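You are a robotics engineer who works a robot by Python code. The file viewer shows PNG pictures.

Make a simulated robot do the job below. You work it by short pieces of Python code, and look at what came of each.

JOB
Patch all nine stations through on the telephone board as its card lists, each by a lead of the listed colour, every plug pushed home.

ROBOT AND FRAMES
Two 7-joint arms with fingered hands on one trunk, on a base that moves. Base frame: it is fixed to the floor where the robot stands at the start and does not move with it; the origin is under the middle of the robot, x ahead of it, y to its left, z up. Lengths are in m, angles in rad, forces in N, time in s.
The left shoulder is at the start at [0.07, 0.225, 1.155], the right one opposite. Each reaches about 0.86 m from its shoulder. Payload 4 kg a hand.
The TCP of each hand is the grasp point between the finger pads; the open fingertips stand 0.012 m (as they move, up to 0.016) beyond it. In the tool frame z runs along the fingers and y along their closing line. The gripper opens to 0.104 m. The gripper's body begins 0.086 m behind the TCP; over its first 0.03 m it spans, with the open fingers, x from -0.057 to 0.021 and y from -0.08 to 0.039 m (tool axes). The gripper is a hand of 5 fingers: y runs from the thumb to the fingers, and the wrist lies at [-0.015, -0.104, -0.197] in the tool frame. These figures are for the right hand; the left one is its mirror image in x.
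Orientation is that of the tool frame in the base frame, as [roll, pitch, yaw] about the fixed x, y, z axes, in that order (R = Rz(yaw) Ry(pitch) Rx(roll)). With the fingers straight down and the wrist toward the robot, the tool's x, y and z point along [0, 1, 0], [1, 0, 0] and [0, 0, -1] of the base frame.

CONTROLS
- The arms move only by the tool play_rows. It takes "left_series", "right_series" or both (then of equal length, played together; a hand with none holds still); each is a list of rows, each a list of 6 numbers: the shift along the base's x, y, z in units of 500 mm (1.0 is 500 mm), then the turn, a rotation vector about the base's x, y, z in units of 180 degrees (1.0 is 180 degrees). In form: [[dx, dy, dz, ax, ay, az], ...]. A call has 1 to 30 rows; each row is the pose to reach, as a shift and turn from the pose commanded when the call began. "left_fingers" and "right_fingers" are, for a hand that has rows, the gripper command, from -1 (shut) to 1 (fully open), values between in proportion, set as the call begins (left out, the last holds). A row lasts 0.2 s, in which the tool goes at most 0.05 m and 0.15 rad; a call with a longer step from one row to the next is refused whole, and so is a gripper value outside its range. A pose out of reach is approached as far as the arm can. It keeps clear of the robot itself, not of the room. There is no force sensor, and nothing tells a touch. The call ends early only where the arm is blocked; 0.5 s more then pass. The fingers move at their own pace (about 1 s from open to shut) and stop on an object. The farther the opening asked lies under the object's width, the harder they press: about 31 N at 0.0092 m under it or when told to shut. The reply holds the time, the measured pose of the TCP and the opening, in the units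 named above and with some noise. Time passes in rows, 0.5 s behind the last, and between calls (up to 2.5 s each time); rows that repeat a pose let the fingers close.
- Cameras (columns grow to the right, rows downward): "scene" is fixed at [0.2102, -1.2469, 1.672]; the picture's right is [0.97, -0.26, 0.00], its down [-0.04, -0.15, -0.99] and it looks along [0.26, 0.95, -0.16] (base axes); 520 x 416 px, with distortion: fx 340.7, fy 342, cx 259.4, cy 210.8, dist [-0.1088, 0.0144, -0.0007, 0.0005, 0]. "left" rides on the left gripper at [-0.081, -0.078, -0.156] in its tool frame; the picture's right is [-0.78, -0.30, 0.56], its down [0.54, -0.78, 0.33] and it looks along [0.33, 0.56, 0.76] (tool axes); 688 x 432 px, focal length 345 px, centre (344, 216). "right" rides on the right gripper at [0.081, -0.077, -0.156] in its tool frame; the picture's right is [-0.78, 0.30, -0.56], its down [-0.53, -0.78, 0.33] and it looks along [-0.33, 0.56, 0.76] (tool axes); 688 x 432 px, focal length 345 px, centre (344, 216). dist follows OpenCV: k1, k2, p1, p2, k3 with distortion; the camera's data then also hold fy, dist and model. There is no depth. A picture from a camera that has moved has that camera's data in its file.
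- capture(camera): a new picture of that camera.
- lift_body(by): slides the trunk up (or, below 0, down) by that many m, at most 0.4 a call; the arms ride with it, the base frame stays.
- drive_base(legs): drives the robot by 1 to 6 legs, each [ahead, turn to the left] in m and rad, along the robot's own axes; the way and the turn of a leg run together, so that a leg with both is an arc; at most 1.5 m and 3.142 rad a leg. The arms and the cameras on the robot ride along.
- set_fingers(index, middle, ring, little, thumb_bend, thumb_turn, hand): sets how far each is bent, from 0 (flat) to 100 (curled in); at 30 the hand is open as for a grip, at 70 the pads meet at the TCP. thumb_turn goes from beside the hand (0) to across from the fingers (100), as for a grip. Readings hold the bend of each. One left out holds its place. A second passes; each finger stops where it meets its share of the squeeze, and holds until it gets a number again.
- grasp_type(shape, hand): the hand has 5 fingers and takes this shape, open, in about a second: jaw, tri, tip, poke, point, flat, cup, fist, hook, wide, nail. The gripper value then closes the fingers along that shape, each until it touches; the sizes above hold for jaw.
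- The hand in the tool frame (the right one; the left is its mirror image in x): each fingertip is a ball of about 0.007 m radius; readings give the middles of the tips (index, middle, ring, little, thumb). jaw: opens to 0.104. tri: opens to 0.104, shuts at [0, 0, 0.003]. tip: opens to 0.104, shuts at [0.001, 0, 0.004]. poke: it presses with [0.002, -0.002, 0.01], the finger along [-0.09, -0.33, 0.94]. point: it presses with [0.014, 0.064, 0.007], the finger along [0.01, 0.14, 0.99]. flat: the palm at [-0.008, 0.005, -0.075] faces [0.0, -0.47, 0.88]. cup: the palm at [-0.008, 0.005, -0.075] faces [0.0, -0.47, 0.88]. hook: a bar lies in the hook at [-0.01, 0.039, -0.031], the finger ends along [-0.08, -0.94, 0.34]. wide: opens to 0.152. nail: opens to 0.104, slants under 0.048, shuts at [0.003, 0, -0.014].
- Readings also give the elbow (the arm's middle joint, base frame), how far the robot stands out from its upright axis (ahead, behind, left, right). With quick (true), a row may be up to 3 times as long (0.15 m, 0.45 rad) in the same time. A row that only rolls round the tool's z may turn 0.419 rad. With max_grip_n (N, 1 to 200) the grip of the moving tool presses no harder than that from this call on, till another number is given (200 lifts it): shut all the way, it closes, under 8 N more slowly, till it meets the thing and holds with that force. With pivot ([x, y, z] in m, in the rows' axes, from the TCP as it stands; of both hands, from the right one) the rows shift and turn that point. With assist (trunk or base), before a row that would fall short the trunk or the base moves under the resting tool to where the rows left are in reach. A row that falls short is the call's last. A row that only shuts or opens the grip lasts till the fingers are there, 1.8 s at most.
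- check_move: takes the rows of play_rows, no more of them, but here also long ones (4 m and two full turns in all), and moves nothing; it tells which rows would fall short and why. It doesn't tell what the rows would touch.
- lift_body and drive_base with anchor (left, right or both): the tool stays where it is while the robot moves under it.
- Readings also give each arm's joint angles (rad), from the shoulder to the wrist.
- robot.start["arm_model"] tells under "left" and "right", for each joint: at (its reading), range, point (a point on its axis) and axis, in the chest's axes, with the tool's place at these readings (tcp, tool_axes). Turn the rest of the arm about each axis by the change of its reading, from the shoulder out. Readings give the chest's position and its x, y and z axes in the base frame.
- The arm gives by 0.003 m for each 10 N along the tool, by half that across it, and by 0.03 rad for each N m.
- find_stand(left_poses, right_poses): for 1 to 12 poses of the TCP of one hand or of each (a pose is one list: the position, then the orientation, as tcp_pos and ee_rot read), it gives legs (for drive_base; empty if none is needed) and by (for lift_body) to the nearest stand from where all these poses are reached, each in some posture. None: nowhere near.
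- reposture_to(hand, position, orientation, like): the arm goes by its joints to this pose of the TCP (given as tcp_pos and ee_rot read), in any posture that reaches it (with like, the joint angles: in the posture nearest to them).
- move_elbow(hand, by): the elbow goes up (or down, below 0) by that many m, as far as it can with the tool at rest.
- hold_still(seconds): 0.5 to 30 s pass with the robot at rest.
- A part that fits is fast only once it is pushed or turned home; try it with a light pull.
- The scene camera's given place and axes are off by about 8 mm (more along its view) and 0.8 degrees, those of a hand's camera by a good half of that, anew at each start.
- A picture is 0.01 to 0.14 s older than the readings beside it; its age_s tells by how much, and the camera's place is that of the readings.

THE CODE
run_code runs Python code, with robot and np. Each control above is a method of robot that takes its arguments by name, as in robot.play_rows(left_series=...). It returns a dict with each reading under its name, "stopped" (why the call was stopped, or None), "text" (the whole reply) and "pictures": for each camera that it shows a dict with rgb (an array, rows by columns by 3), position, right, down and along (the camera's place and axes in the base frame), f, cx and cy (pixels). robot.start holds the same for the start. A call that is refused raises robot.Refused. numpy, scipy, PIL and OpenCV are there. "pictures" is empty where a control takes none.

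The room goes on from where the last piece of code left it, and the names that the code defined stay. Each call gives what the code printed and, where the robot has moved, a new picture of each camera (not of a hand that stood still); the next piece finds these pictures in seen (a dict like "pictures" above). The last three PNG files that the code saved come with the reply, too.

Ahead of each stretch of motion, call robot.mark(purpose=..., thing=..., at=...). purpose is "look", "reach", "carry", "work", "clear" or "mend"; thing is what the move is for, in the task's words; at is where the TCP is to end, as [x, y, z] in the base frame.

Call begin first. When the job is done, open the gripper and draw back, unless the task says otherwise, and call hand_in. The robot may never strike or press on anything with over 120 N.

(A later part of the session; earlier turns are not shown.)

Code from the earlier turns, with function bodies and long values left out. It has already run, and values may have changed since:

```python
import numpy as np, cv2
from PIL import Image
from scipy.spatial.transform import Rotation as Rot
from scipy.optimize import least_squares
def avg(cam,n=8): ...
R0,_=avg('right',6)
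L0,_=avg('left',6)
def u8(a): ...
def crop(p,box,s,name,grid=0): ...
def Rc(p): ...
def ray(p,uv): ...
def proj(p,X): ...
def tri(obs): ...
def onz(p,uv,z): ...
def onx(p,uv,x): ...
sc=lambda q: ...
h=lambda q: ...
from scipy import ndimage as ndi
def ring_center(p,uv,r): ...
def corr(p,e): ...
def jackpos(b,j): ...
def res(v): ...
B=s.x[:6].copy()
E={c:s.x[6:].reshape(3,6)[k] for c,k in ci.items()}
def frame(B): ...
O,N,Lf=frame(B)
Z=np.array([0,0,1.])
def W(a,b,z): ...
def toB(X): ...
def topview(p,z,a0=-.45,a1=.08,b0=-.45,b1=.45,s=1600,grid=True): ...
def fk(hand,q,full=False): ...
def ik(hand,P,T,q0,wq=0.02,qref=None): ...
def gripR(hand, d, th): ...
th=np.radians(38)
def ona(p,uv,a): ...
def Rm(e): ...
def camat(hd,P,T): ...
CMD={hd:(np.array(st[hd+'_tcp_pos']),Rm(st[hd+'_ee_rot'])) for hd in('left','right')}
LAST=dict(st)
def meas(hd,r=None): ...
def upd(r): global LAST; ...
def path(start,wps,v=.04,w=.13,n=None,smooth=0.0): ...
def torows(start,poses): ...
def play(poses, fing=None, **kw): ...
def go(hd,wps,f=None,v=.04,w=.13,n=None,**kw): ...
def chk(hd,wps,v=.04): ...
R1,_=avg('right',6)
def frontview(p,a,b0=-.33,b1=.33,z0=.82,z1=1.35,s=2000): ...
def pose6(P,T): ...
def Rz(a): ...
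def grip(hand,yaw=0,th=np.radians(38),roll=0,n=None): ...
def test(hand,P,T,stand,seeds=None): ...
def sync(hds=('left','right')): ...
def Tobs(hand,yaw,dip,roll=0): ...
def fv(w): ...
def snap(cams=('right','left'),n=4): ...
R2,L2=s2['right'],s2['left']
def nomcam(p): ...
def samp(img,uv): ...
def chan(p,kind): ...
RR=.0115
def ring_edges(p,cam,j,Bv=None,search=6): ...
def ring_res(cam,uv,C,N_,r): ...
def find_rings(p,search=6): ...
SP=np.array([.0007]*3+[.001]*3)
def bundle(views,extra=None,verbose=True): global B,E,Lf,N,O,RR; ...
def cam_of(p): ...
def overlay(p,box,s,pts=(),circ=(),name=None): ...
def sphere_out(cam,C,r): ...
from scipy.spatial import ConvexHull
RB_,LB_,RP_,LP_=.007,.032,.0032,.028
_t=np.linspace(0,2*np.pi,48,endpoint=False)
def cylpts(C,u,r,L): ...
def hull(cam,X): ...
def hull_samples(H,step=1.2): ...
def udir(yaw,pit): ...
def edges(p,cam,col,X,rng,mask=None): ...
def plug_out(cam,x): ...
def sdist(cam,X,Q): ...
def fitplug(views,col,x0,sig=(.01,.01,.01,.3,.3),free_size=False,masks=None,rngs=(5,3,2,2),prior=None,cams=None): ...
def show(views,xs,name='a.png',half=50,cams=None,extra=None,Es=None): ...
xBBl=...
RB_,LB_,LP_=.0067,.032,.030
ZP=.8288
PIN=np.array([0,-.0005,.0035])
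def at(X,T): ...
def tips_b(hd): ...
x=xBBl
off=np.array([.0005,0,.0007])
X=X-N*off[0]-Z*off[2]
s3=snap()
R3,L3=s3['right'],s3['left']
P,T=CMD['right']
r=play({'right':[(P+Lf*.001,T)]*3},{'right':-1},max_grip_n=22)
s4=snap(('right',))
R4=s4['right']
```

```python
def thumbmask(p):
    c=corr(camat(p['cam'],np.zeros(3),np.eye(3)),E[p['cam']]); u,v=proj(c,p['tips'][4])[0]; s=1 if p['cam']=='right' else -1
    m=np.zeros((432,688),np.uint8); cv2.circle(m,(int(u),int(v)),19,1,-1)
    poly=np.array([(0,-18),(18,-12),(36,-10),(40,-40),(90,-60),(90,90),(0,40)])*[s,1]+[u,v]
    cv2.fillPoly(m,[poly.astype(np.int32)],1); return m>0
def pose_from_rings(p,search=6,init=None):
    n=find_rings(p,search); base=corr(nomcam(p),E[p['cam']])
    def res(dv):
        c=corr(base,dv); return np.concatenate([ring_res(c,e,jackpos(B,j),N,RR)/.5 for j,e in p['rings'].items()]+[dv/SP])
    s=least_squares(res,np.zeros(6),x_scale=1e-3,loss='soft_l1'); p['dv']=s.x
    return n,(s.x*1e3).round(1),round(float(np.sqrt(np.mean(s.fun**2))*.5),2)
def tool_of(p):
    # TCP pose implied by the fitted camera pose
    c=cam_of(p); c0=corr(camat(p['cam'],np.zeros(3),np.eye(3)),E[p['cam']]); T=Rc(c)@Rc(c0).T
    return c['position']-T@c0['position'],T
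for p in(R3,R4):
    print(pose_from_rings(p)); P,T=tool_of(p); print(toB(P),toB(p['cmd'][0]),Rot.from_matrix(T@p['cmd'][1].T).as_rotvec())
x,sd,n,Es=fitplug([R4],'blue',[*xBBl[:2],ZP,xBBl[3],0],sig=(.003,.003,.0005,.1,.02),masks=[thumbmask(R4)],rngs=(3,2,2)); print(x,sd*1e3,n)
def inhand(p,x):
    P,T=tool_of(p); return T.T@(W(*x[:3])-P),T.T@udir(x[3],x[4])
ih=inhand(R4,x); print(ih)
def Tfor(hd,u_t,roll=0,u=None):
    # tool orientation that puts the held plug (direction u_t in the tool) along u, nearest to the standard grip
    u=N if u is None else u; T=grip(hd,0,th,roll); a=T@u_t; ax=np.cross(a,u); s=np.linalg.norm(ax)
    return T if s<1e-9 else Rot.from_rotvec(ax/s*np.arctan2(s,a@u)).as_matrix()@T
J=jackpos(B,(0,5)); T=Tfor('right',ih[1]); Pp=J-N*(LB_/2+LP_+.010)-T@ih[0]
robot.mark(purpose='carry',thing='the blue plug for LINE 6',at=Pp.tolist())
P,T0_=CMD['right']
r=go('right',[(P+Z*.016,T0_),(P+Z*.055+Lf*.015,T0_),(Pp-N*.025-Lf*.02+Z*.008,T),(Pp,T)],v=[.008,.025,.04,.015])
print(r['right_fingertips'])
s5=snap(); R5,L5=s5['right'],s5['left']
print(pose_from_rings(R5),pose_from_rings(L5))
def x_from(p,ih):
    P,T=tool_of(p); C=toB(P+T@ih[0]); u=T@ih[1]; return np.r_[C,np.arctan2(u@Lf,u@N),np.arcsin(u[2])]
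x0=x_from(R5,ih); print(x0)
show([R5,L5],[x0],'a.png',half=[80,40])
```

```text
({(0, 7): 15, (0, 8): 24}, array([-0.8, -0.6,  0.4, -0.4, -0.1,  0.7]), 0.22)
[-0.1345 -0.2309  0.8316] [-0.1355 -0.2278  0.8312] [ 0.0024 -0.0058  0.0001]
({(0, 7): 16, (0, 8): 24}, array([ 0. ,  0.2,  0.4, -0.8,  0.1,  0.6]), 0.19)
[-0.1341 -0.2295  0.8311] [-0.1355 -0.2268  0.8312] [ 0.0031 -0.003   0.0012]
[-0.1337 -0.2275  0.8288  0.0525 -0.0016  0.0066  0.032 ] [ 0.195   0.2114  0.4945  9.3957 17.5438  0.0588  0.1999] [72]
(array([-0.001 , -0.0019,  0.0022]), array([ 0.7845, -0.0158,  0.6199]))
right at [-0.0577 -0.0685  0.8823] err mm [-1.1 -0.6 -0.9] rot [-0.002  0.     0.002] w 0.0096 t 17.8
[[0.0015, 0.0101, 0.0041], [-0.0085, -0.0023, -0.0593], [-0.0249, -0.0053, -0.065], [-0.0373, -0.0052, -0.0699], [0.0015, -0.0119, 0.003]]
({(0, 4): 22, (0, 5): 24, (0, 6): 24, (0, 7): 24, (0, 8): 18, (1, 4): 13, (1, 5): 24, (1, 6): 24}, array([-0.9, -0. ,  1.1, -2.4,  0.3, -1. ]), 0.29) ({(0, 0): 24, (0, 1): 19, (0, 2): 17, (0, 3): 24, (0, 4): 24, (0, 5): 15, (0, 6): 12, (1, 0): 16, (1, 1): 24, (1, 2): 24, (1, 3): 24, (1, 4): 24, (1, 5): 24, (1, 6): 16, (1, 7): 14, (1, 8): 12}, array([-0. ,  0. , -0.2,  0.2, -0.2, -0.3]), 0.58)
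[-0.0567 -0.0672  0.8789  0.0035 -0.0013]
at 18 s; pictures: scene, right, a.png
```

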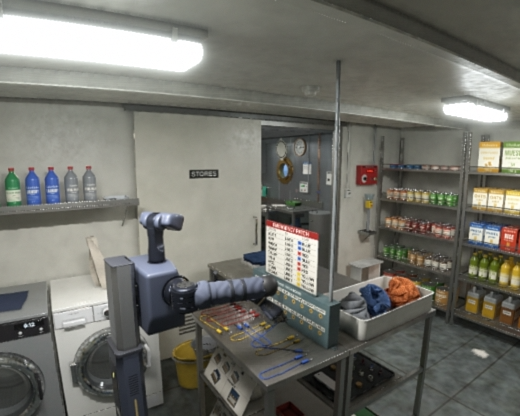

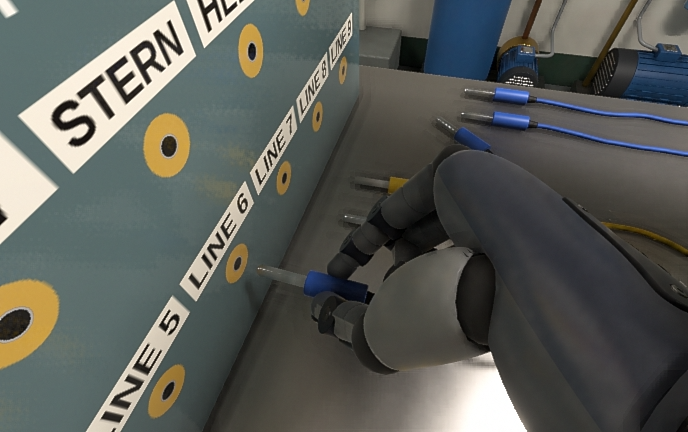

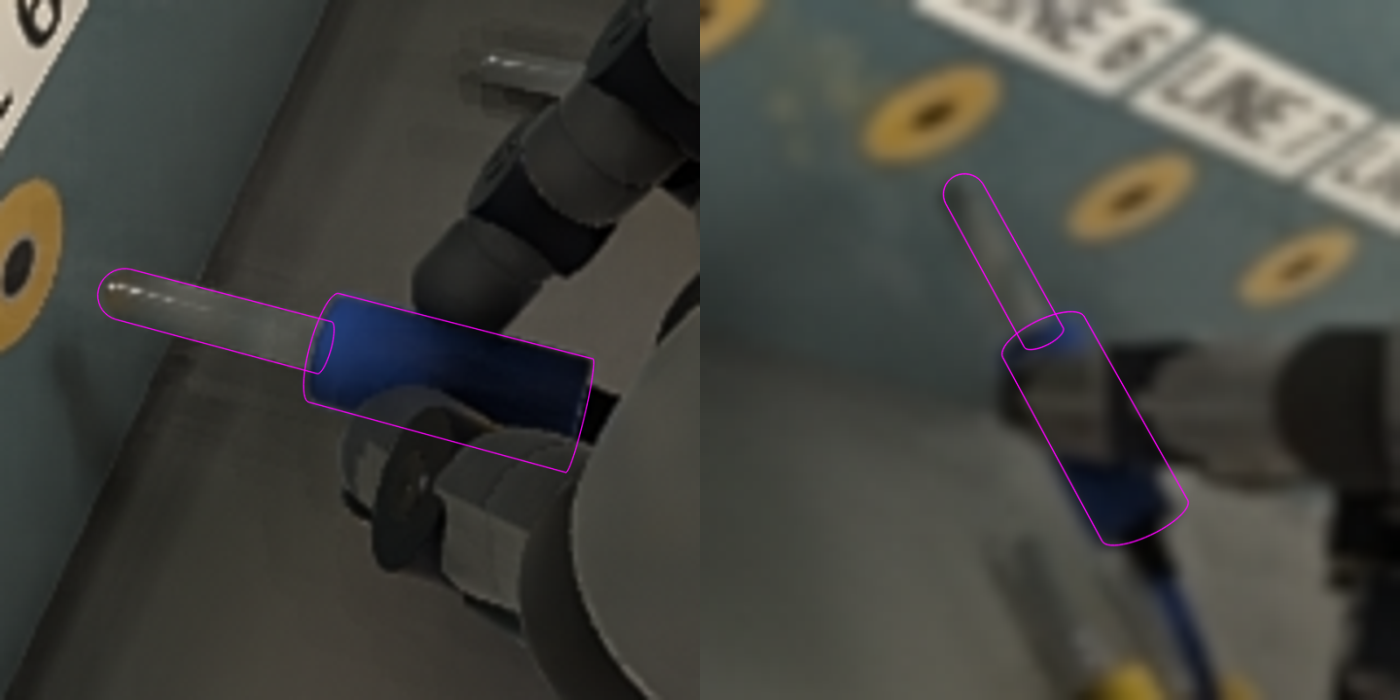

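```python
for p in(R3,R4,R5): p['toolpts']=[]
VIEWS=[L0,R0,R1,R2,L2,R3,R5]; bundle(VIEWS); print(pose_from_rings(R4),pose_from_rings(R5),pose_from_rings(L5))
def pinpts(x):
    C=W(*x[:3]);u=udir(x[3],x[4]); a=np.cross(u,Z); a/=np.linalg.norm(a); b=np.cross(u,a); t=_t[::2]
    ring=np.outer(np.cos(t),a)+np.outer(np.sin(t),b); tip=C+u*(LB_/2+LP_-RP_)
    return np.concatenate([C+u*LB_/2+RP_*ring]+[tip+RP_*(np.cos(q)*ring+np.sin(q)*u) for q in np.linspace(0,1.5,7)])
def rgbs(p):
    if '_rgb' not in p: p['_rgb']=[ndi.spline_filter(np.sqrt(p['rgb'][...,k].astype(float)+10),3) for k in range(3)]
    return p['_rgb']
def gedges(p,cam,X,rng,keep,mask=None,thr=.035):
    pts,nn=hull_samples(hull(cam,X)); t=np.arange(-rng-.75,rng+.76,.25); Q=[];Nn=[]
    for q,n_ in zip(pts,nn):
        if not(4<q[0]<683 and 4<q[1]<427) or not keep(q): continue
        if mask is not None and mask[int(round(q[1])),int(round(q[0]))]: continue
        v=np.array([samp(im,q+t[:,None]*n_) for im in rgbs(p)]); g=np.sqrt((np.gradient(v,axis=1)**2).mean(0))
        k=np.argmax(g*np.exp(-(t/(1.3*rng))**2))
        if k<3 or k>len(t)-4 or g[k]<thr or g[k]<g[k-2] or g[k]<g[k+2]: continue
        w_=g[k-3:k+4]**3; Q.append(q+n_*(t[k-3:k+4]@w_/w_.sum())); Nn.append(n_)
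    return np.array(Q).reshape(-1,2),np.array(Nn).reshape(-1,2)
def fit2(views,col,x0,sig=(.002,.002,.002,.06,.06),masks=None,barrel=None,pin=None,rngs=(3,2,1.5),cams=None,prior=None):
    x0=np.array(x0,float)[:5]; x=x0.copy(); nv=len(views); cams=cams or [cam_of(p) for p in views]; masks=masks or [None]*nv
    barrel=barrel or [True]*nv; pin=pin or [True]*nv
    mk=lambda x:cylpts(W(*x[:3]),udir(x[3],x[4]),RB_,LB_)
    emp=(np.zeros((0,2)),np.zeros((0,2)))
    for rg in rngs:
        Eb=[edges(p,c,col,mk(x),rg,m) if b else emp for p,c,m,b in zip(views,cams,masks,barrel)]
        Ep=[gedges(p,c,pinpts(x),rg,lambda q:sdist(c,mk(x),q[None])[0]>3,m) if b else emp for p,c,m,b in zip(views,cams,masks,pin)]
        def res(x):
            X=mk(x);Xp=pinpts(x)
            r=[sdist(c,X,Q)/.6 for c,(Q,_) in zip(cams,Eb) if len(Q)]+[sdist(c,Xp,Q)/.6 for c,(Q,_) in zip(cams,Ep) if len(Q)]
            r=[np.sign(q)*np.sqrt(1.5*np.log1p(q*q/1.5)) for q in r]; r.append((x-x0)/sig)
            if prior: r.append(prior(x))
            return np.concatenate(r)
        s=least_squares(res,x,x_scale=[1e-3]*3+[.03]*2,max_nfev=25); x=s.x
    sd=np.sqrt(np.diag(np.linalg.inv(s.jac.T@s.jac)))
    return x,sd,[(len(a[0]),len(b[0])) for a,b in zip(Eb,Ep)],[(np.r_[a[0],b[0]],) for a,b in zip(Eb,Ep)]
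def tipof(x): return toB(W(*x[:3])+udir(x[3],x[4])*(LB_/2+LP_))
x0=x_from(R5,ih); J=jackpos(B,(0,5))
for vs,mk_,bb in(([R5],[thumbmask(R5)],[True]),([R5,L5],[thumbmask(R5),None],[True,False])):
    x,sd,n,Es=fit2(vs,'blue',x0,masks=mk_,barrel=bb); print(x,sd*1e3,n,(tipof(x)-toB(J))*1e3)
print('pred',(tipof(x0)-toB(J))*1e3)
show([R5,L5],[x],'a.png',half=[70,25],Es=Es)
```

```text
B [0.76691, 0.34538, 0.88114, 0.32094, 0.06588, 0.08481] r 0.01112 cost 118.84594426609311 1336
sd [1.09 0.61 0.95 1.65 0.1  0.15 0.02]
[[-1.6 -2.5 11.   5.7 -7.1 -2.8]
 [-0.9 -0.7 -0.6  1.4 -2.2  1. ]
 [ 1.6 -0.3  8.7  3.2  3.7 -9.4]]
[[4.9 5.3 7.  2.7 2.6 4.5]
 [1.1 1.1 1.2 1.5 1.4 1.5]
 [0.8 0.7 1.  1.1 1.3 1.3]]
[[-0.1 -0.1  0.3  0.3  0.1 -0.7]
 [-0.1  0.  -0.4  0.3 -0.2  0.2]
 [ 0.   0.1  0.2  0.5 -0.  -0.3]
 [ 0.5 -0.2 -0.2  0.4  0.2 -0.2]
 [ 0.1  0.1 -0.3 -0.3 -0.2  0.7]
 [-0.2 -0.4 -0.  -0.3 -0.1  0.7]
 [-0.1  0.4  0.8 -1.   0.2 -0.6]]
({(0, 7): 16, (0, 8): 24}, array([ 0.6,  0.4, -0. , -0.5,  0.2,  0.5]), 0.2) ({(0, 4): 24, (0, 5): 24, (0, 6): 24, (0, 7): 24, (0, 8): 17, (1, 4): 13, (1, 5): 24, (1, 6): 24}, array([-0.1,  0.4,  0.7, -1.1,  0.1, -0.6]), 0.25) ({(0, 0): 24, (0, 1): 19, (0, 2): 17, (0, 3): 24, (0, 4): 24, (0, 5): 15, (0, 6): 14, (1, 0): 16, (1, 1): 24, (1, 2): 24, (1, 3): 24, (1, 4): 24, (1, 5): 24, (1, 6): 17, (1, 7): 14, (1, 8): 12}, array([ 0.1,  0.2, -0.2,  0.3, -0.3, -0.3]), 0.58)
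[-0.0571 -0.0673  0.8783 -0.0056 -0.0049] [ 0.387   0.5596  1.2276  6.4243 12.2656] [(69, 83)] [-11.102   -1.6451  -3.07  ]
[-0.0571 -0.0673  0.8783 -0.006  -0.0068] [0.1394 0.2047 0.4404 4.7909 9.9861] [(68, 81), (0, 22)] [-11.1009  -1.6642  -3.148 ]
pred [-10.8832  -1.1124  -2.1919]
at 18 s; pictures: a.png
```

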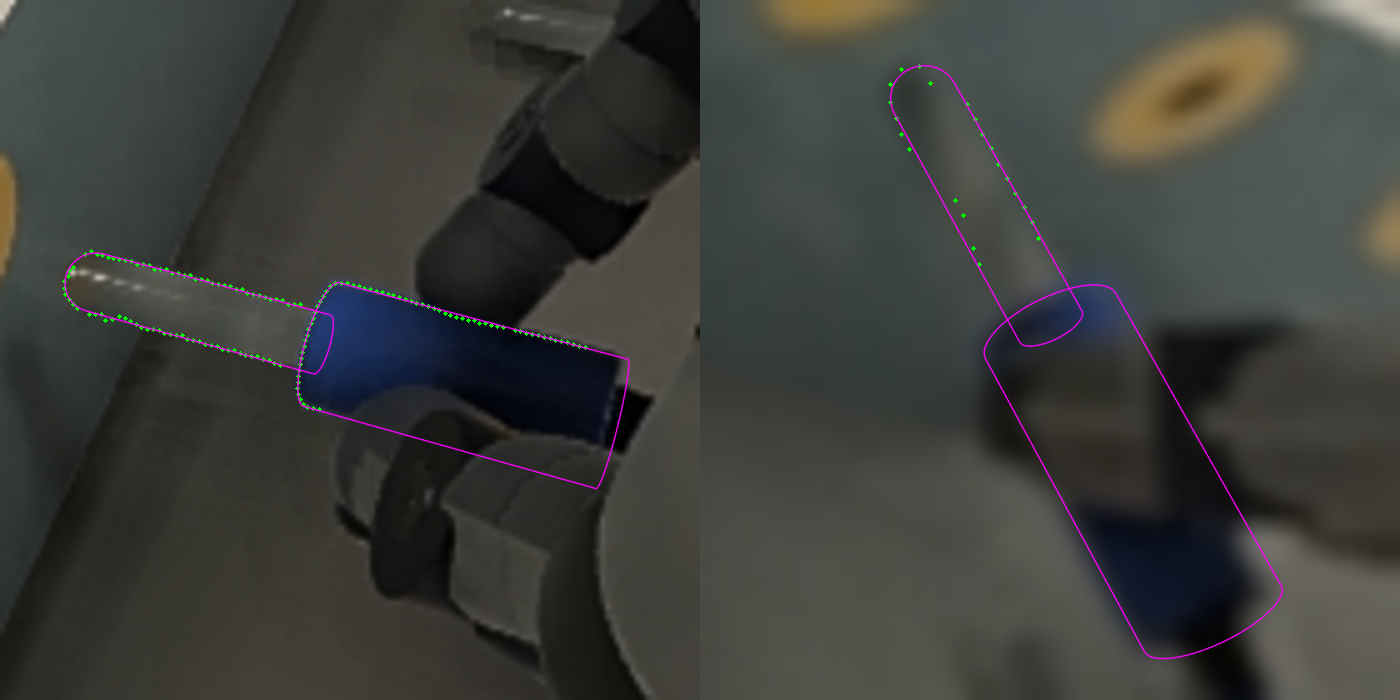

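```python
robot.mark(purpose='work',thing='push the blue plug into LINE 6',at=(CMD['right'][0]+N*.041).tolist())
P,T=CMD['right']; P1=P+Lf*.0016+Z*.0029
r=go('right',[(P1+N*.004,T),(P1+N*.009,T)],n=2)
s6=snap(); R6,L6=s6['right'],s6['left']; print(pose_from_rings(R6),pose_from_rings(L6))
ih=inhand(R5,x); x0=x_from(R6,ih)
x,sd,n,Es=fit2([R6,L6],'blue',x0,masks=[thumbmask(R6),None],barrel=[True,False]); print(x,sd*1e3,n,(tipof(x)-toB(J))*1e3,(tipof(x0)-toB(J))*1e3)
show([R6,L6],[x],'a.png',half=[70,25],Es=Es)
```

```text
right at [-0.0486 -0.0672  0.8868] err mm [-1.6 -0.9  0.7] rot [-0.001  0.001  0.004] w 0.0096 t 19.1
({(0, 4): 20, (0, 5): 19, (0, 6): 24, (0, 7): 19, (0, 8): 10, (1, 4): 19, (1, 5): 24, (1, 6): 24}, array([-0. ,  0.5,  1. ,  0.1,  1.4,  0.3]), 0.29) ({(0, 0): 24, (0, 1): 19, (0, 2): 17, (0, 3): 24, (0, 4): 24, (0, 5): 15, (0, 6): 12, (1, 0): 16, (1, 1): 24, (1, 2): 24, (1, 3): 24, (1, 4): 24, (1, 5): 24, (1, 6): 16, (1, 7): 14, (1, 8): 12}, array([ 0.1,  0.2, -0.3,  0.4, -0.2, -0.3]), 0.59)
[-0.047  -0.0659  0.8814  0.001   0.0071] [ 0.1465  0.2118  0.4547  5.1916 10.596 ] [(67, 80), (0, 21)] [-1.004   0.0284  0.5691] [-1.2326  0.077   0.6101]
at 19 s; pictures: scene, right, a.png
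```

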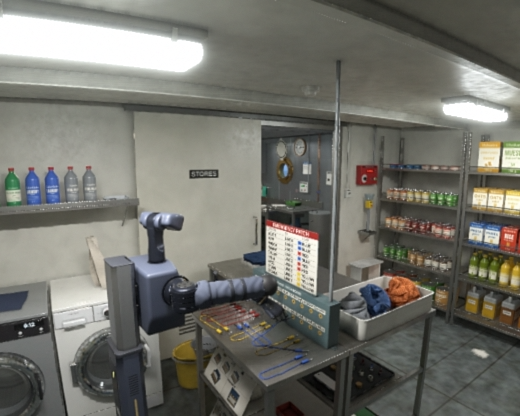

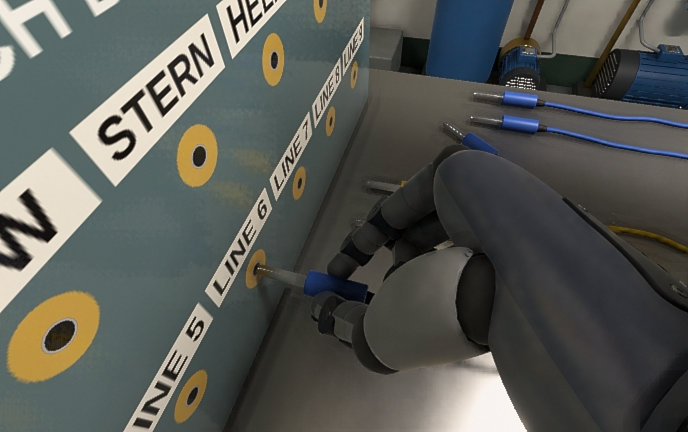

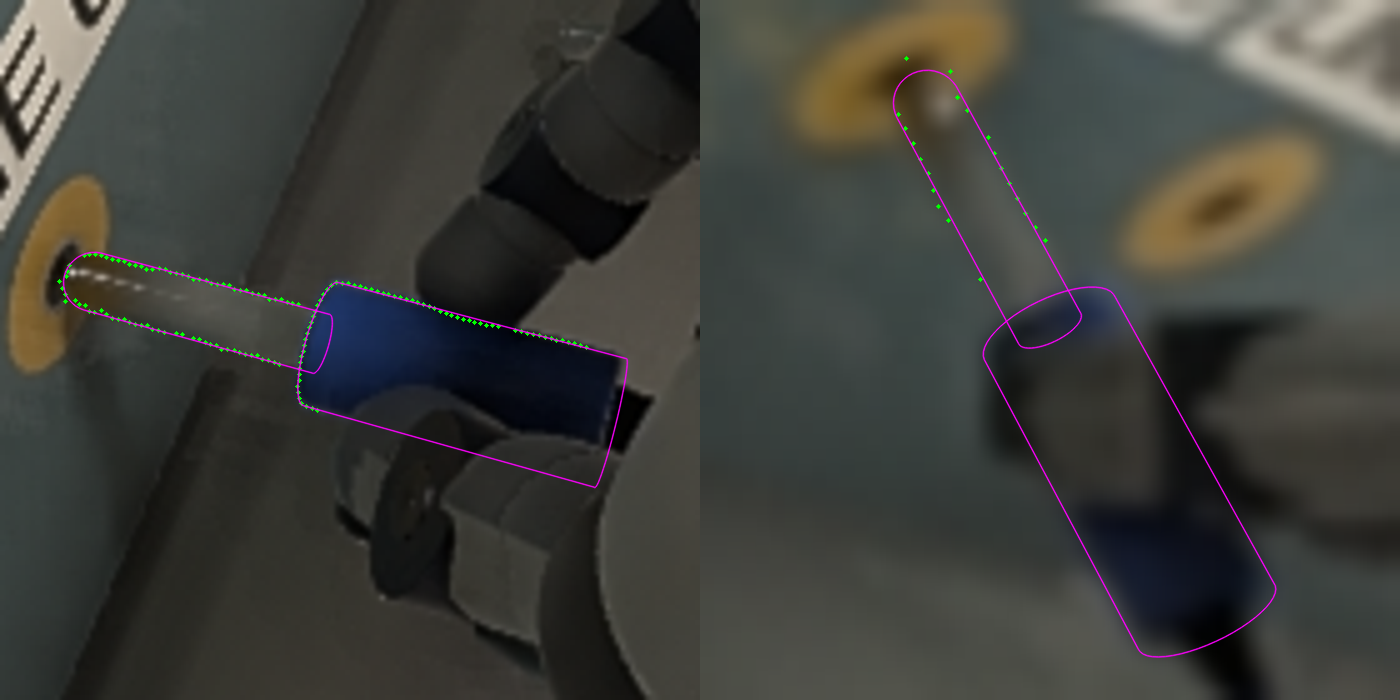

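```python
P,T=CMD['right']
r=go('right',[(P+N*.016-Z*.0004,T)],v=.004); print(r['right_fingertips'])
s7=snap(); R7,L7=s7['right'],s7['left']; print(pose_from_rings(R7),pose_from_rings(L7))
x0=x_from(R7,ih)
x,sd,n,Es=fit2([R7],'blue',x0,masks=[thumbmask(R7)],pin=[False]); print(x,sd*1e3,n,(tipof(x)-toB(J))*1e3,(tipof(x0)-toB(J))*1e3)
show([R7,L7],[x0],'a.png',half=[70,25])
```

```text
right at [-0.0327 -0.0677  0.8852] err mm [-1.7 -1.4 -0.5] rot [-0.001  0.002  0.002] w 0.0091 t 20.5
[[0.0015, 0.0101, 0.0041], [-0.0085, -0.0023, -0.0593], [-0.0249, -0.0053, -0.065], [-0.0373, -0.0052, -0.0699], [0.0005, -0.0116, 0.0023]]
({(0, 4): 17, (0, 5): 19, (0, 6): 24, (0, 7): 13, (1, 4): 24, (1, 5): 22, (1, 6): 24}, array([ 0.9, -0.2,  0.7,  0.5, -0.4, -0.3]), 0.32) ({(0, 0): 24, (0, 1): 20, (0, 2): 18, (0, 3): 24, (0, 4): 20, (0, 5): 14, (1, 0): 16, (1, 1): 24, (1, 2): 24, (1, 3): 24, (1, 4): 24, (1, 5): 24, (1, 6): 16, (1, 7): 14, (1, 8): 12}, array([-1. ,  1.2,  0.3, -0.2,  0. , -0.5]), 0.66)
[-0.0343 -0.0663  0.8813  0.0101  0.0007] [ 0.435   0.6451  1.4093 17.474  36.3843] [(65, 0)] [11.7414  0.0589  0.2173] [12.8848 -0.3086  0.0171]
at 20 s; pictures: scene, right, a.png
```

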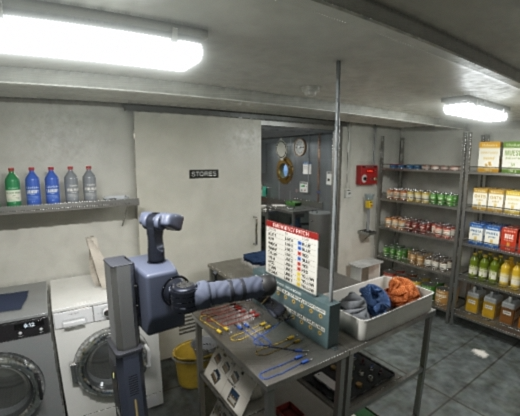

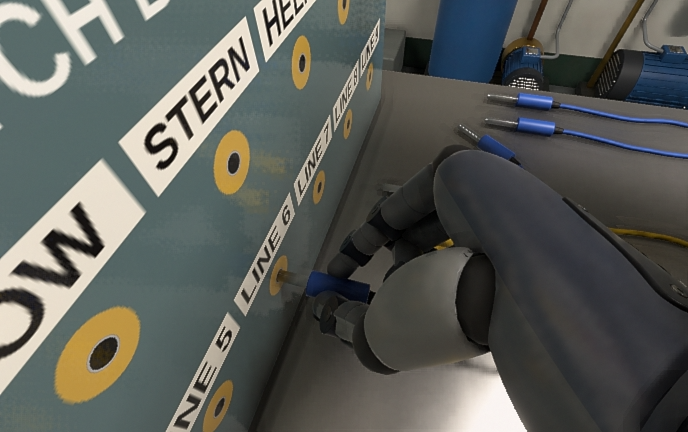

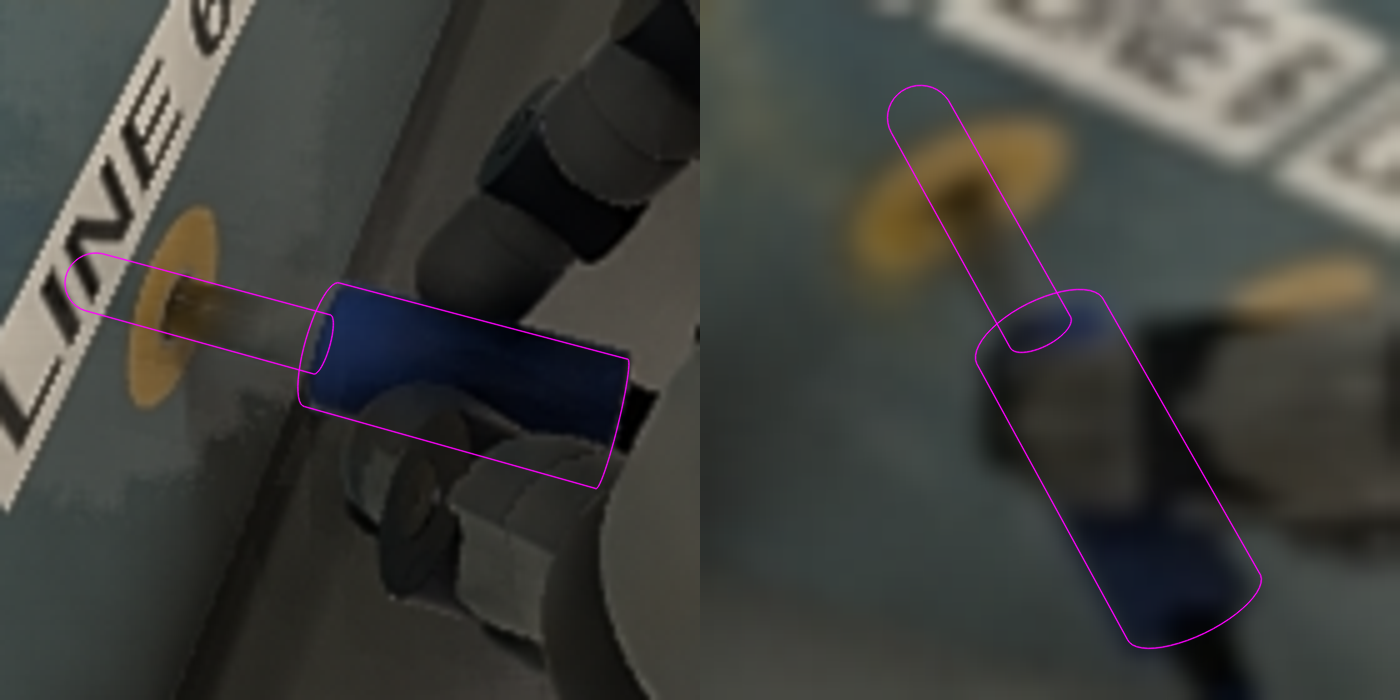

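```python
P,T=CMD['right']
r=go('right',[(P+N*.021,T)],v=.004); print(r['right_fingertips'])
s8=snap(); R8,L8=s8['right'],s8['left']; L8['dv']=L6['dv']; print(pose_from_rings(R8))
x0=x_from(R8,ih)
x,sd,n,Es=fit2([R8],'blue',x0,sig=(.003,.001,.001,.03,.03),masks=[thumbmask(R8)],pin=[False]); print(x,sd*1e3,n,(tipof(x)-toB(J))*1e3,(tipof(x0)-toB(J))*1e3)
crop(R8,(260,230,400,350),7,'a.png'); crop(L8,(415,200,475,260),12,'b.png')
```

```text
right at [-0.016  -0.0654  0.8873] err mm [-6.   1.   1.6] rot [-0.003  0.004  0.004] w 0.0079 t 22.0
[[0.0015, 0.0101, 0.0041], [-0.0085, -0.0023, -0.0593], [-0.0249, -0.0053, -0.065], [-0.0373, -0.0052, -0.0699], [-0.0008, -0.011, 0.0018]]
({(0, 4): 12, (0, 6): 11, (1, 4): 20, (1, 5): 22, (1, 6): 24, (1, 7): 14}, array([ 0.5, -0.7,  1.3,  0.2,  0.7, -0.2]), 0.3)
[-0.0176 -0.066   0.8821 -0.0045 -0.0363] [ 0.2551  0.3915  0.8511 11.848  23.7351] [(61, 0)] [28.3499 -0.3188 -0.6685] [30.3185  0.4192  0.8964]
at 22 s; pictures: scene, right, a.png, b.png
```

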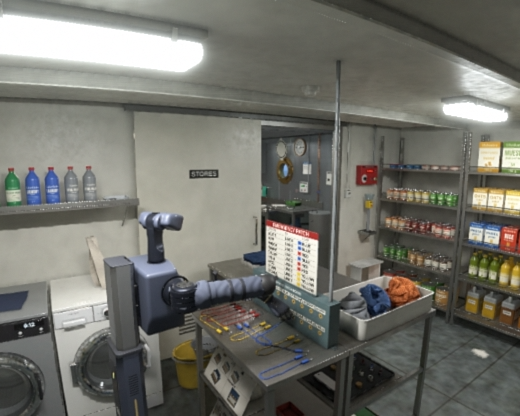

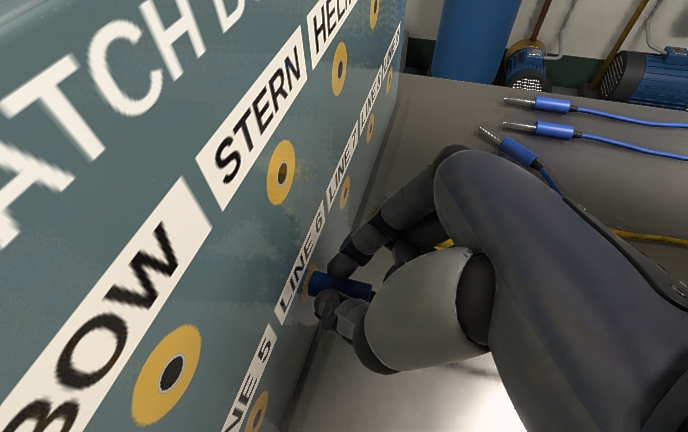

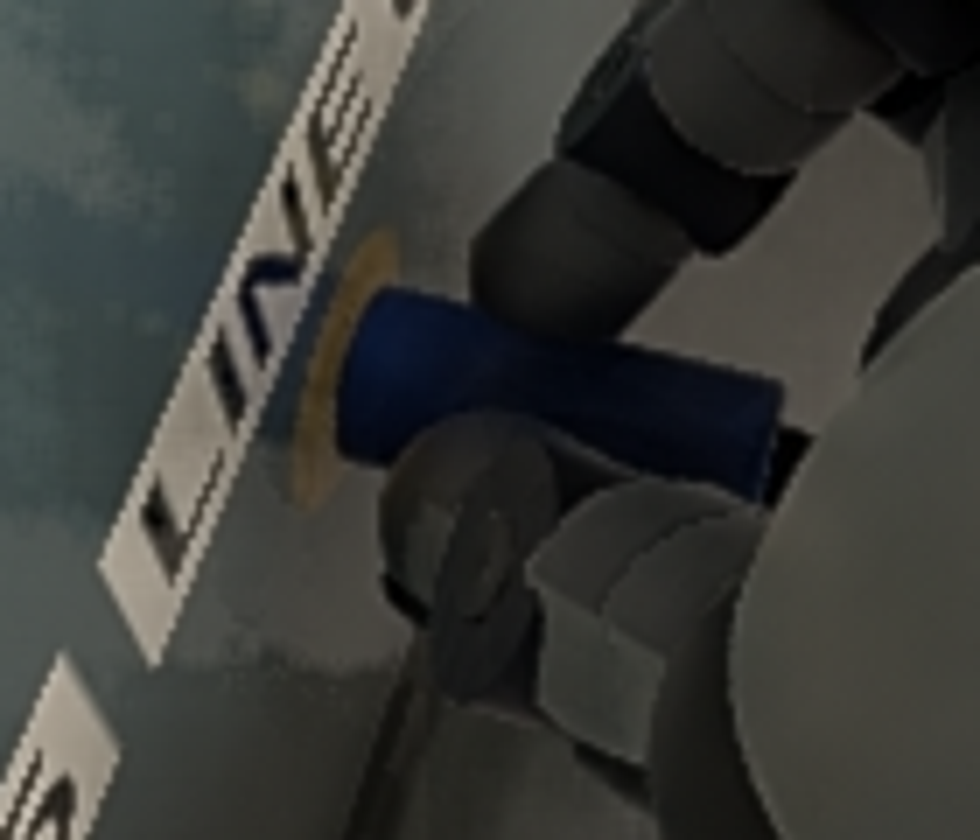

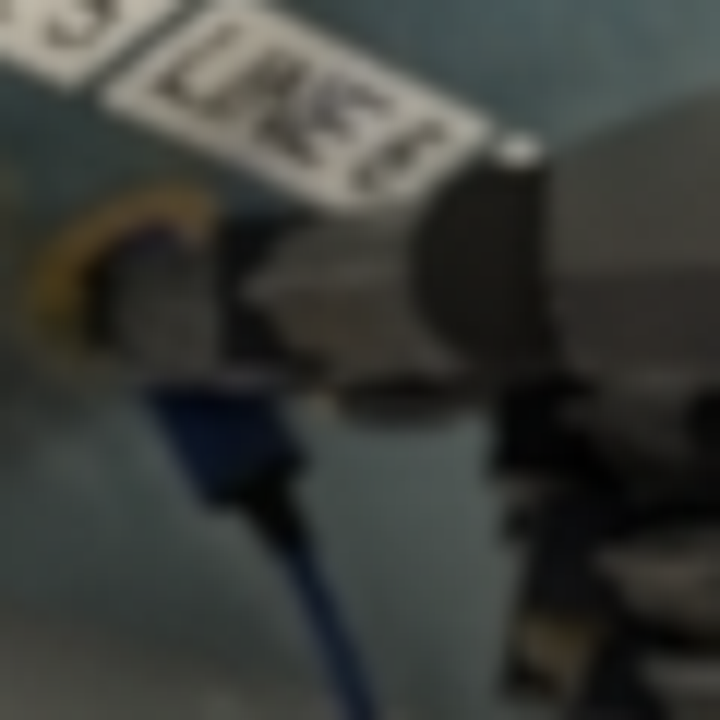

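```python
x8=x.copy()
P,T=CMD['right']
r=go('right',[(P+N*.003,T)],v=.003); print(r['right_fingertips'])
s9=snap(); R9,L9=s9['right'],s9['left']; L9['dv']=L6['dv']; print(pose_from_rings(R9))
x0=x_from(R9,ih)
for p in(R8,R9):
    x,sd,n,Es=fit2([p],'blue',[-.0176,-.0659,.8811,0,0],sig=(.003,.0002,.0002,.01,.01),masks=[thumbmask(p)],pin=[False]); print(x,sd*1e3,n,(tipof(x)-toB(J))*1e3,toB(tool_of(p)[0]))
crop(R9,(260,230,400,350),7,'a.png'); crop(L9,(415,200,475,260),12,'b.png')
```

```text
right at [-0.014  -0.0661  0.8872] err mm [-7.   0.2  1.5] rot [-0.003  0.004  0.004] w 0.0079 t 22.6
[[0.0015, 0.0101, 0.0041], [-0.0085, -0.0023, -0.0593], [-0.0249, -0.0053, -0.065], [-0.0373, -0.0052, -0.0699], [-0.0008, -0.011, 0.0018]]
({(0, 4): 10, (1, 4): 18, (1, 5): 23, (1, 6): 24, (1, 7): 11}, array([-0. ,  0.5,  1.1, -0.4,  1.1,  0.1]), 0.27)
[-0.0173 -0.0663  0.8813  0.0062 -0.0065] [0.0919 0.0965 0.1828 5.949  9.1822] [(61, 0)] [28.6615 -0.1658 -0.1684] [-0.016  -0.067   0.8856]
[-0.0163 -0.0663  0.8813  0.0077 -0.0045] [0.0891 0.0978 0.1829 6.0814 9.1765] [(57, 0)] [29.6626 -0.0981 -0.0616] [-0.0142 -0.067   0.8856]
at 23 s; pictures: scene, a.png, b.png
```

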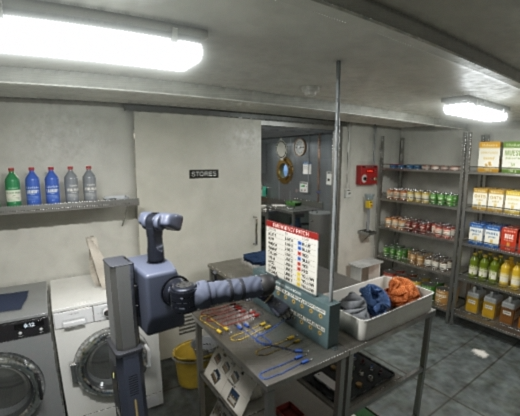

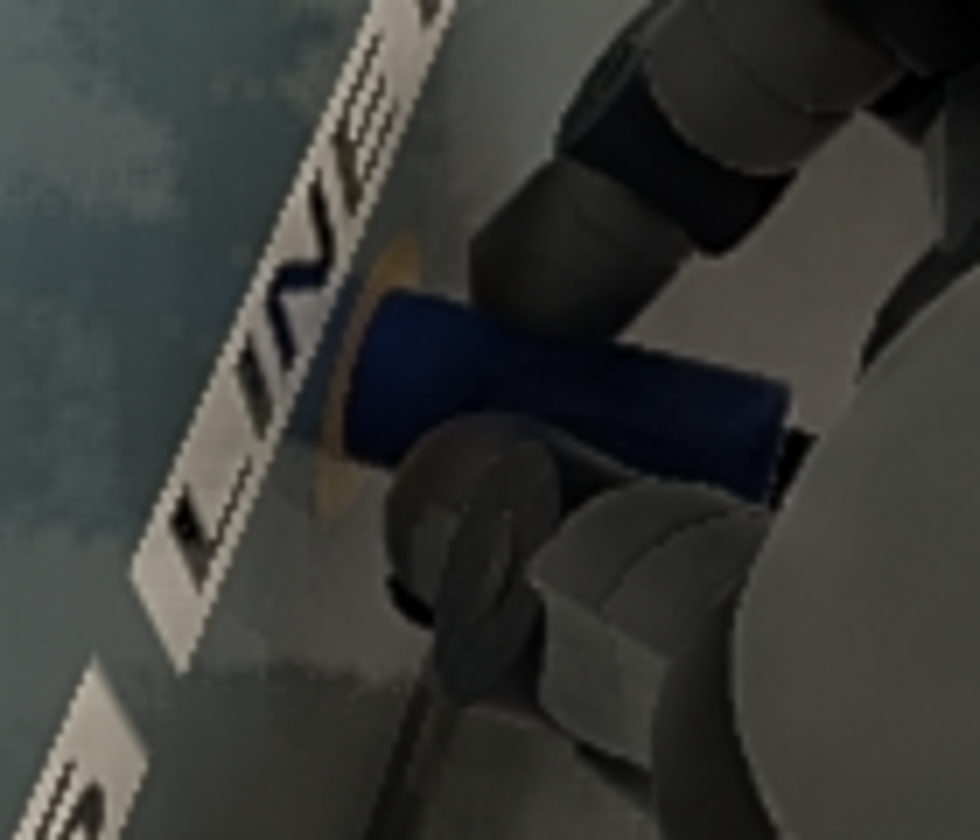

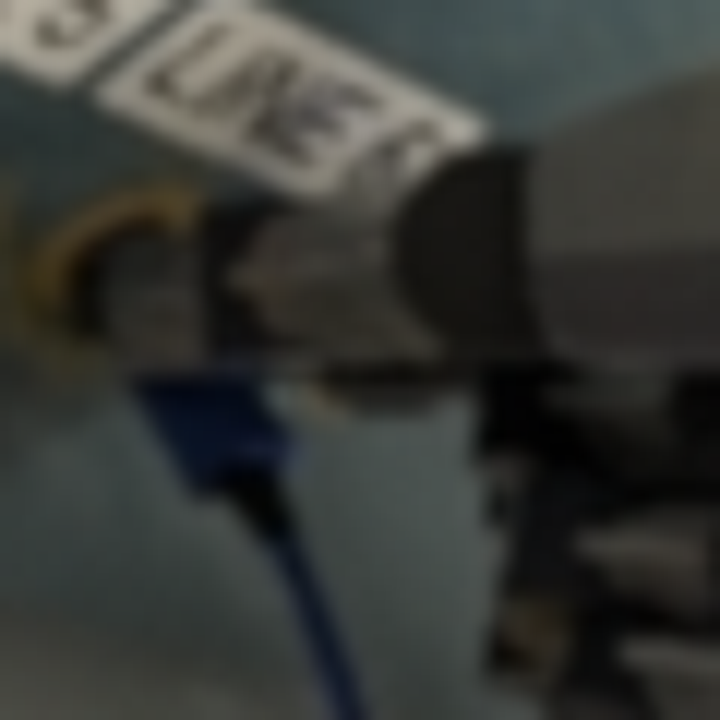

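```python
P,T=CMD['right']
r=go('right',[(P+N*.002,T)],f=-1,n=2,max_grip_n=31); print(r['right_fingertips'])
s10=snap(('right',)); R10=s10['right']; print(pose_from_rings(R10))
for p in(R10,):
    x,sd,n,Es=fit2([p],'blue',[-.0166,-.0659,.8811,0,0],sig=(.003,.0002,.0002,.01,.01),masks=[thumbmask(p)],pin=[False]); print(x,sd*1e3,n,(tipof(x)-toB(J))*1e3,toB(tool_of(p)[0]))
crop(R10,(260,230,400,350),7,'a.png')
```

```text
right at [-0.0086 -0.0675  0.8925] err mm [-3.5 -1.2  6.8] rot [-0.002 -0.004  0.003] w 0.007 t 23.5
[[0.0017, 0.0059, 0.0011], [-0.0089, -0.0032, -0.0588], [-0.0249, -0.0053, -0.065], [-0.0373, -0.0052, -0.0699], [0.003, -0.0049, 0.001]]
({(1, 4): 17, (1, 5): 19, (1, 6): 24, (1, 7): 11}, array([ 0.6,  0.9,  1.3, -0.3, -0.2,  0.2]), 0.27)
[-0.0166 -0.0659  0.8811  0.      0.    ] [ 3.   0.2  0.2 10.  10. ] [(0, 0)] [29.4    -0.0189 -0.038 ] [-0.0099 -0.0676  0.8909]
at 23 s; pictures: scene, right, a.png
```

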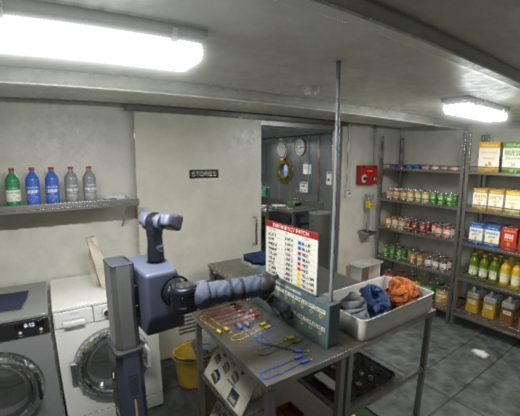

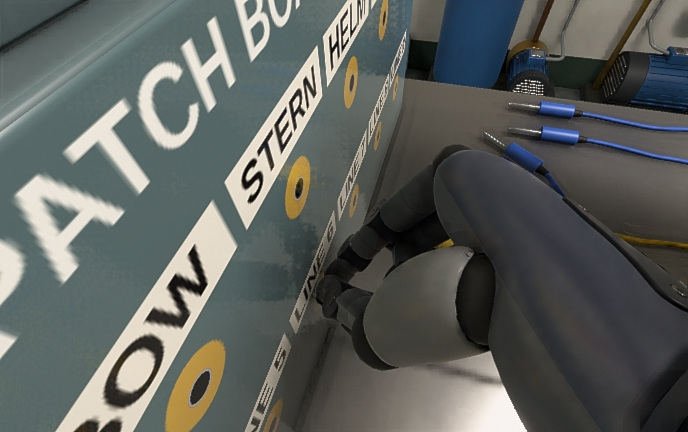

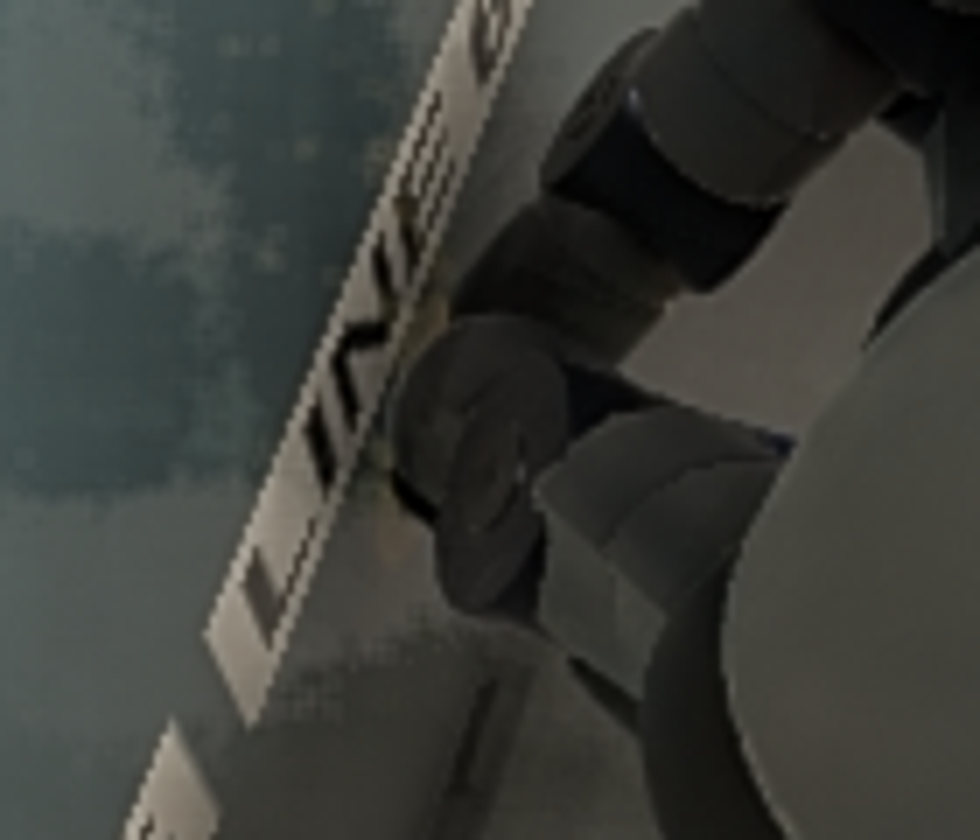

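```python
P,T=CMD['right']; Tn=grip('right',.055); Pn=at(W(-.105,-.151,.915),Tn)[0]
robot.mark(purpose='clear',thing='the blue plug in LINE 6',at=Pn.tolist())
r=go('right',[(P-N*.008+Z*.004,T),(P-N*.012+Z*.008,T),(P-N*.05+Z*.04,T),(Pn,Tn)],f=fv(.026),v=[.005,.006,.025,.035],max_grip_n=22)
s=snap(); R11,L11=s['right'],s['left']; print(pose_from_rings(R11),pose_from_rings(L11))
crop(L11,(390,170,620,432),5,'a.png')
```

```text
right at [-0.1085 -0.1529  0.9172] err mm [-1.4 -1.2 -0.6] rot [ 0.001 -0.003  0.004] w 0.0239 t 26.2
({(0, 5): 16, (0, 6): 24, (0, 7): 24, (0, 8): 24, (1, 6): 24, (1, 7): 24, (1, 8): 24}, array([-0. ,  0. , -0.4,  0.9,  0.3,  0.4]), 0.13) ({(0, 0): 24, (0, 1): 19, (0, 2): 17, (0, 3): 24, (0, 4): 22, (0, 6): 13, (1, 0): 16, (1, 1): 24, (1, 2): 24, (1, 3): 24, (1, 4): 24, (1, 5): 23, (1, 6): 16, (1, 7): 14, (1, 8): 12}, array([ 0.4,  0.9,  0.4, -0. ,  0.7, -0.6]), 0.59)
at 26 s; pictures: scene, right, a.png
```

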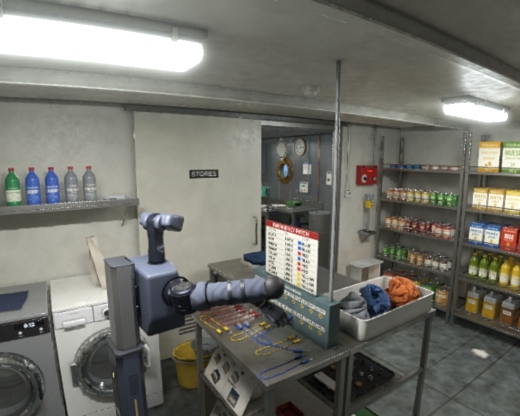

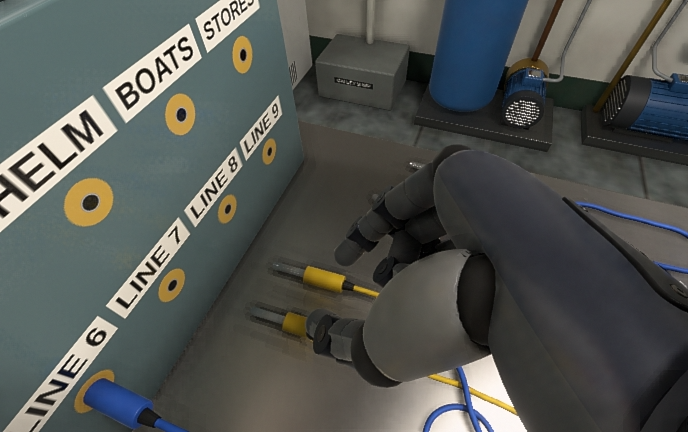

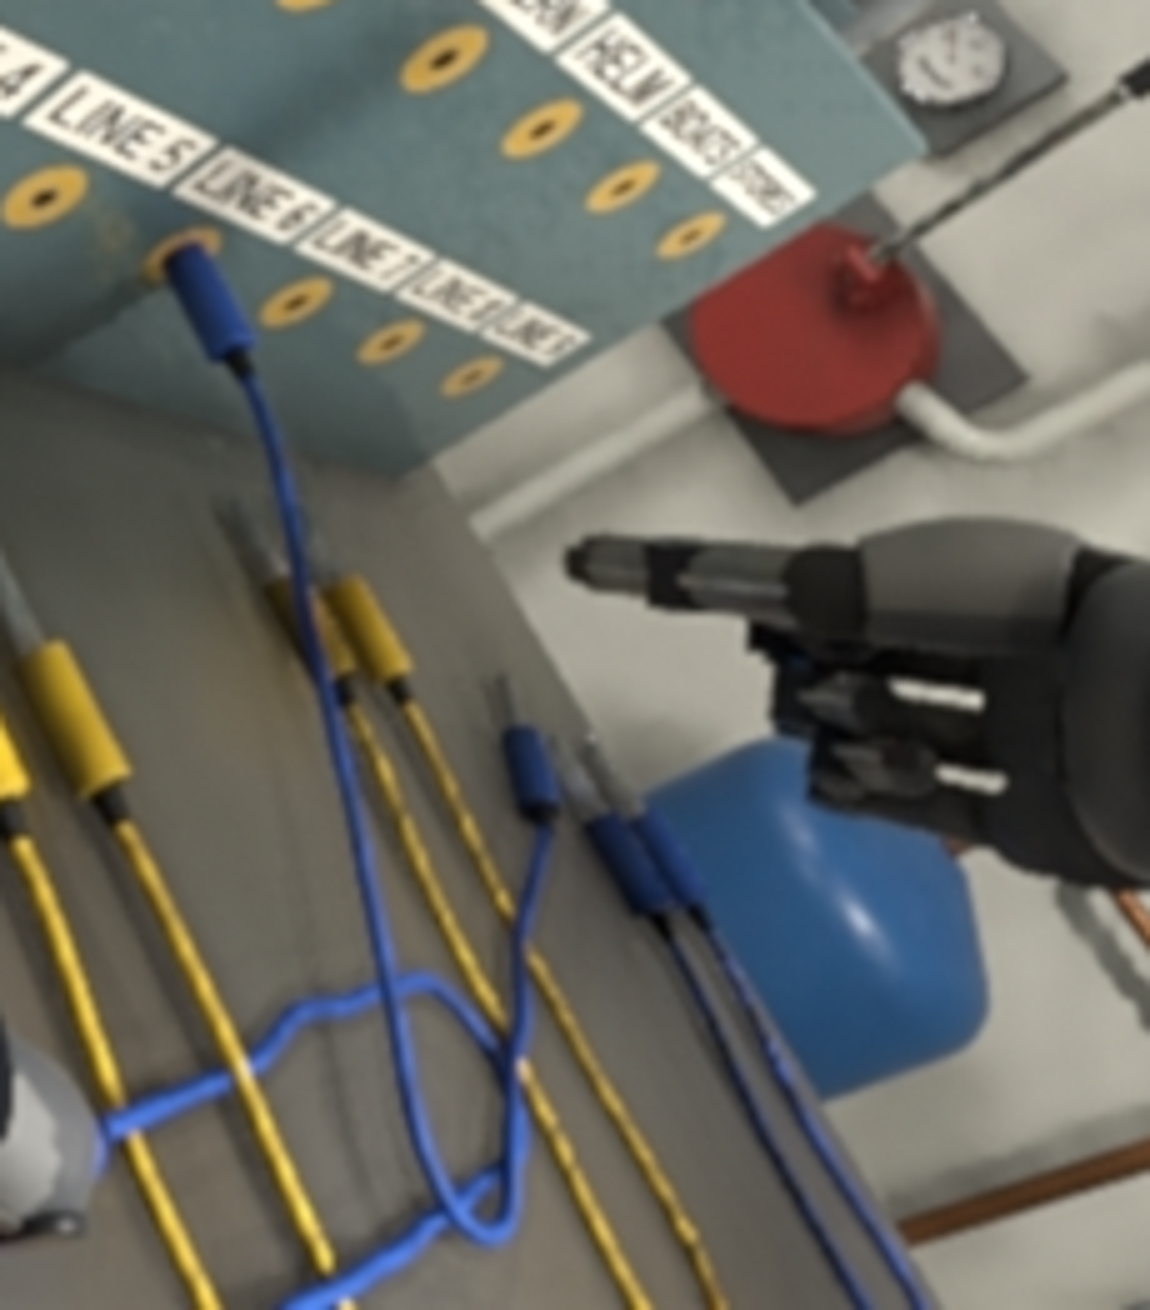

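```python
x,sd,n,Es=fitplug([R11,L11],'blue',[-.016,-.0659,.8811,0,0],sig=(.003,.0005,.0005,.03,.03),free_size=True,rngs=(3,2,2)); print(x,sd*1e3,n,'face',x[0]+x[6]/2)
show([R11,L11],[x],'a.png',half=[60,25],Es=Es)
Image.fromarray(topview(cam_of(L11),.826,a0=-.36,a1=.02,b0=-.4,b1=.1,s=2400)).save('b.png')
Image.fromarray(topview(cam_of(R11),.829,a0=-.36,a1=.02,b0=-.4,b1=.1,s=2400)).save('c.png')
```

```text
[-0.0164 -0.0658  0.8814  0.      0.0113  0.0067  0.0313] [ 0.0879  0.0211  0.1074  2.2718 10.5442  0.0202  0.1509] [129, 56] face -0.0007493085710671803
at 26 s; pictures: a.png, b.png, c.png
```

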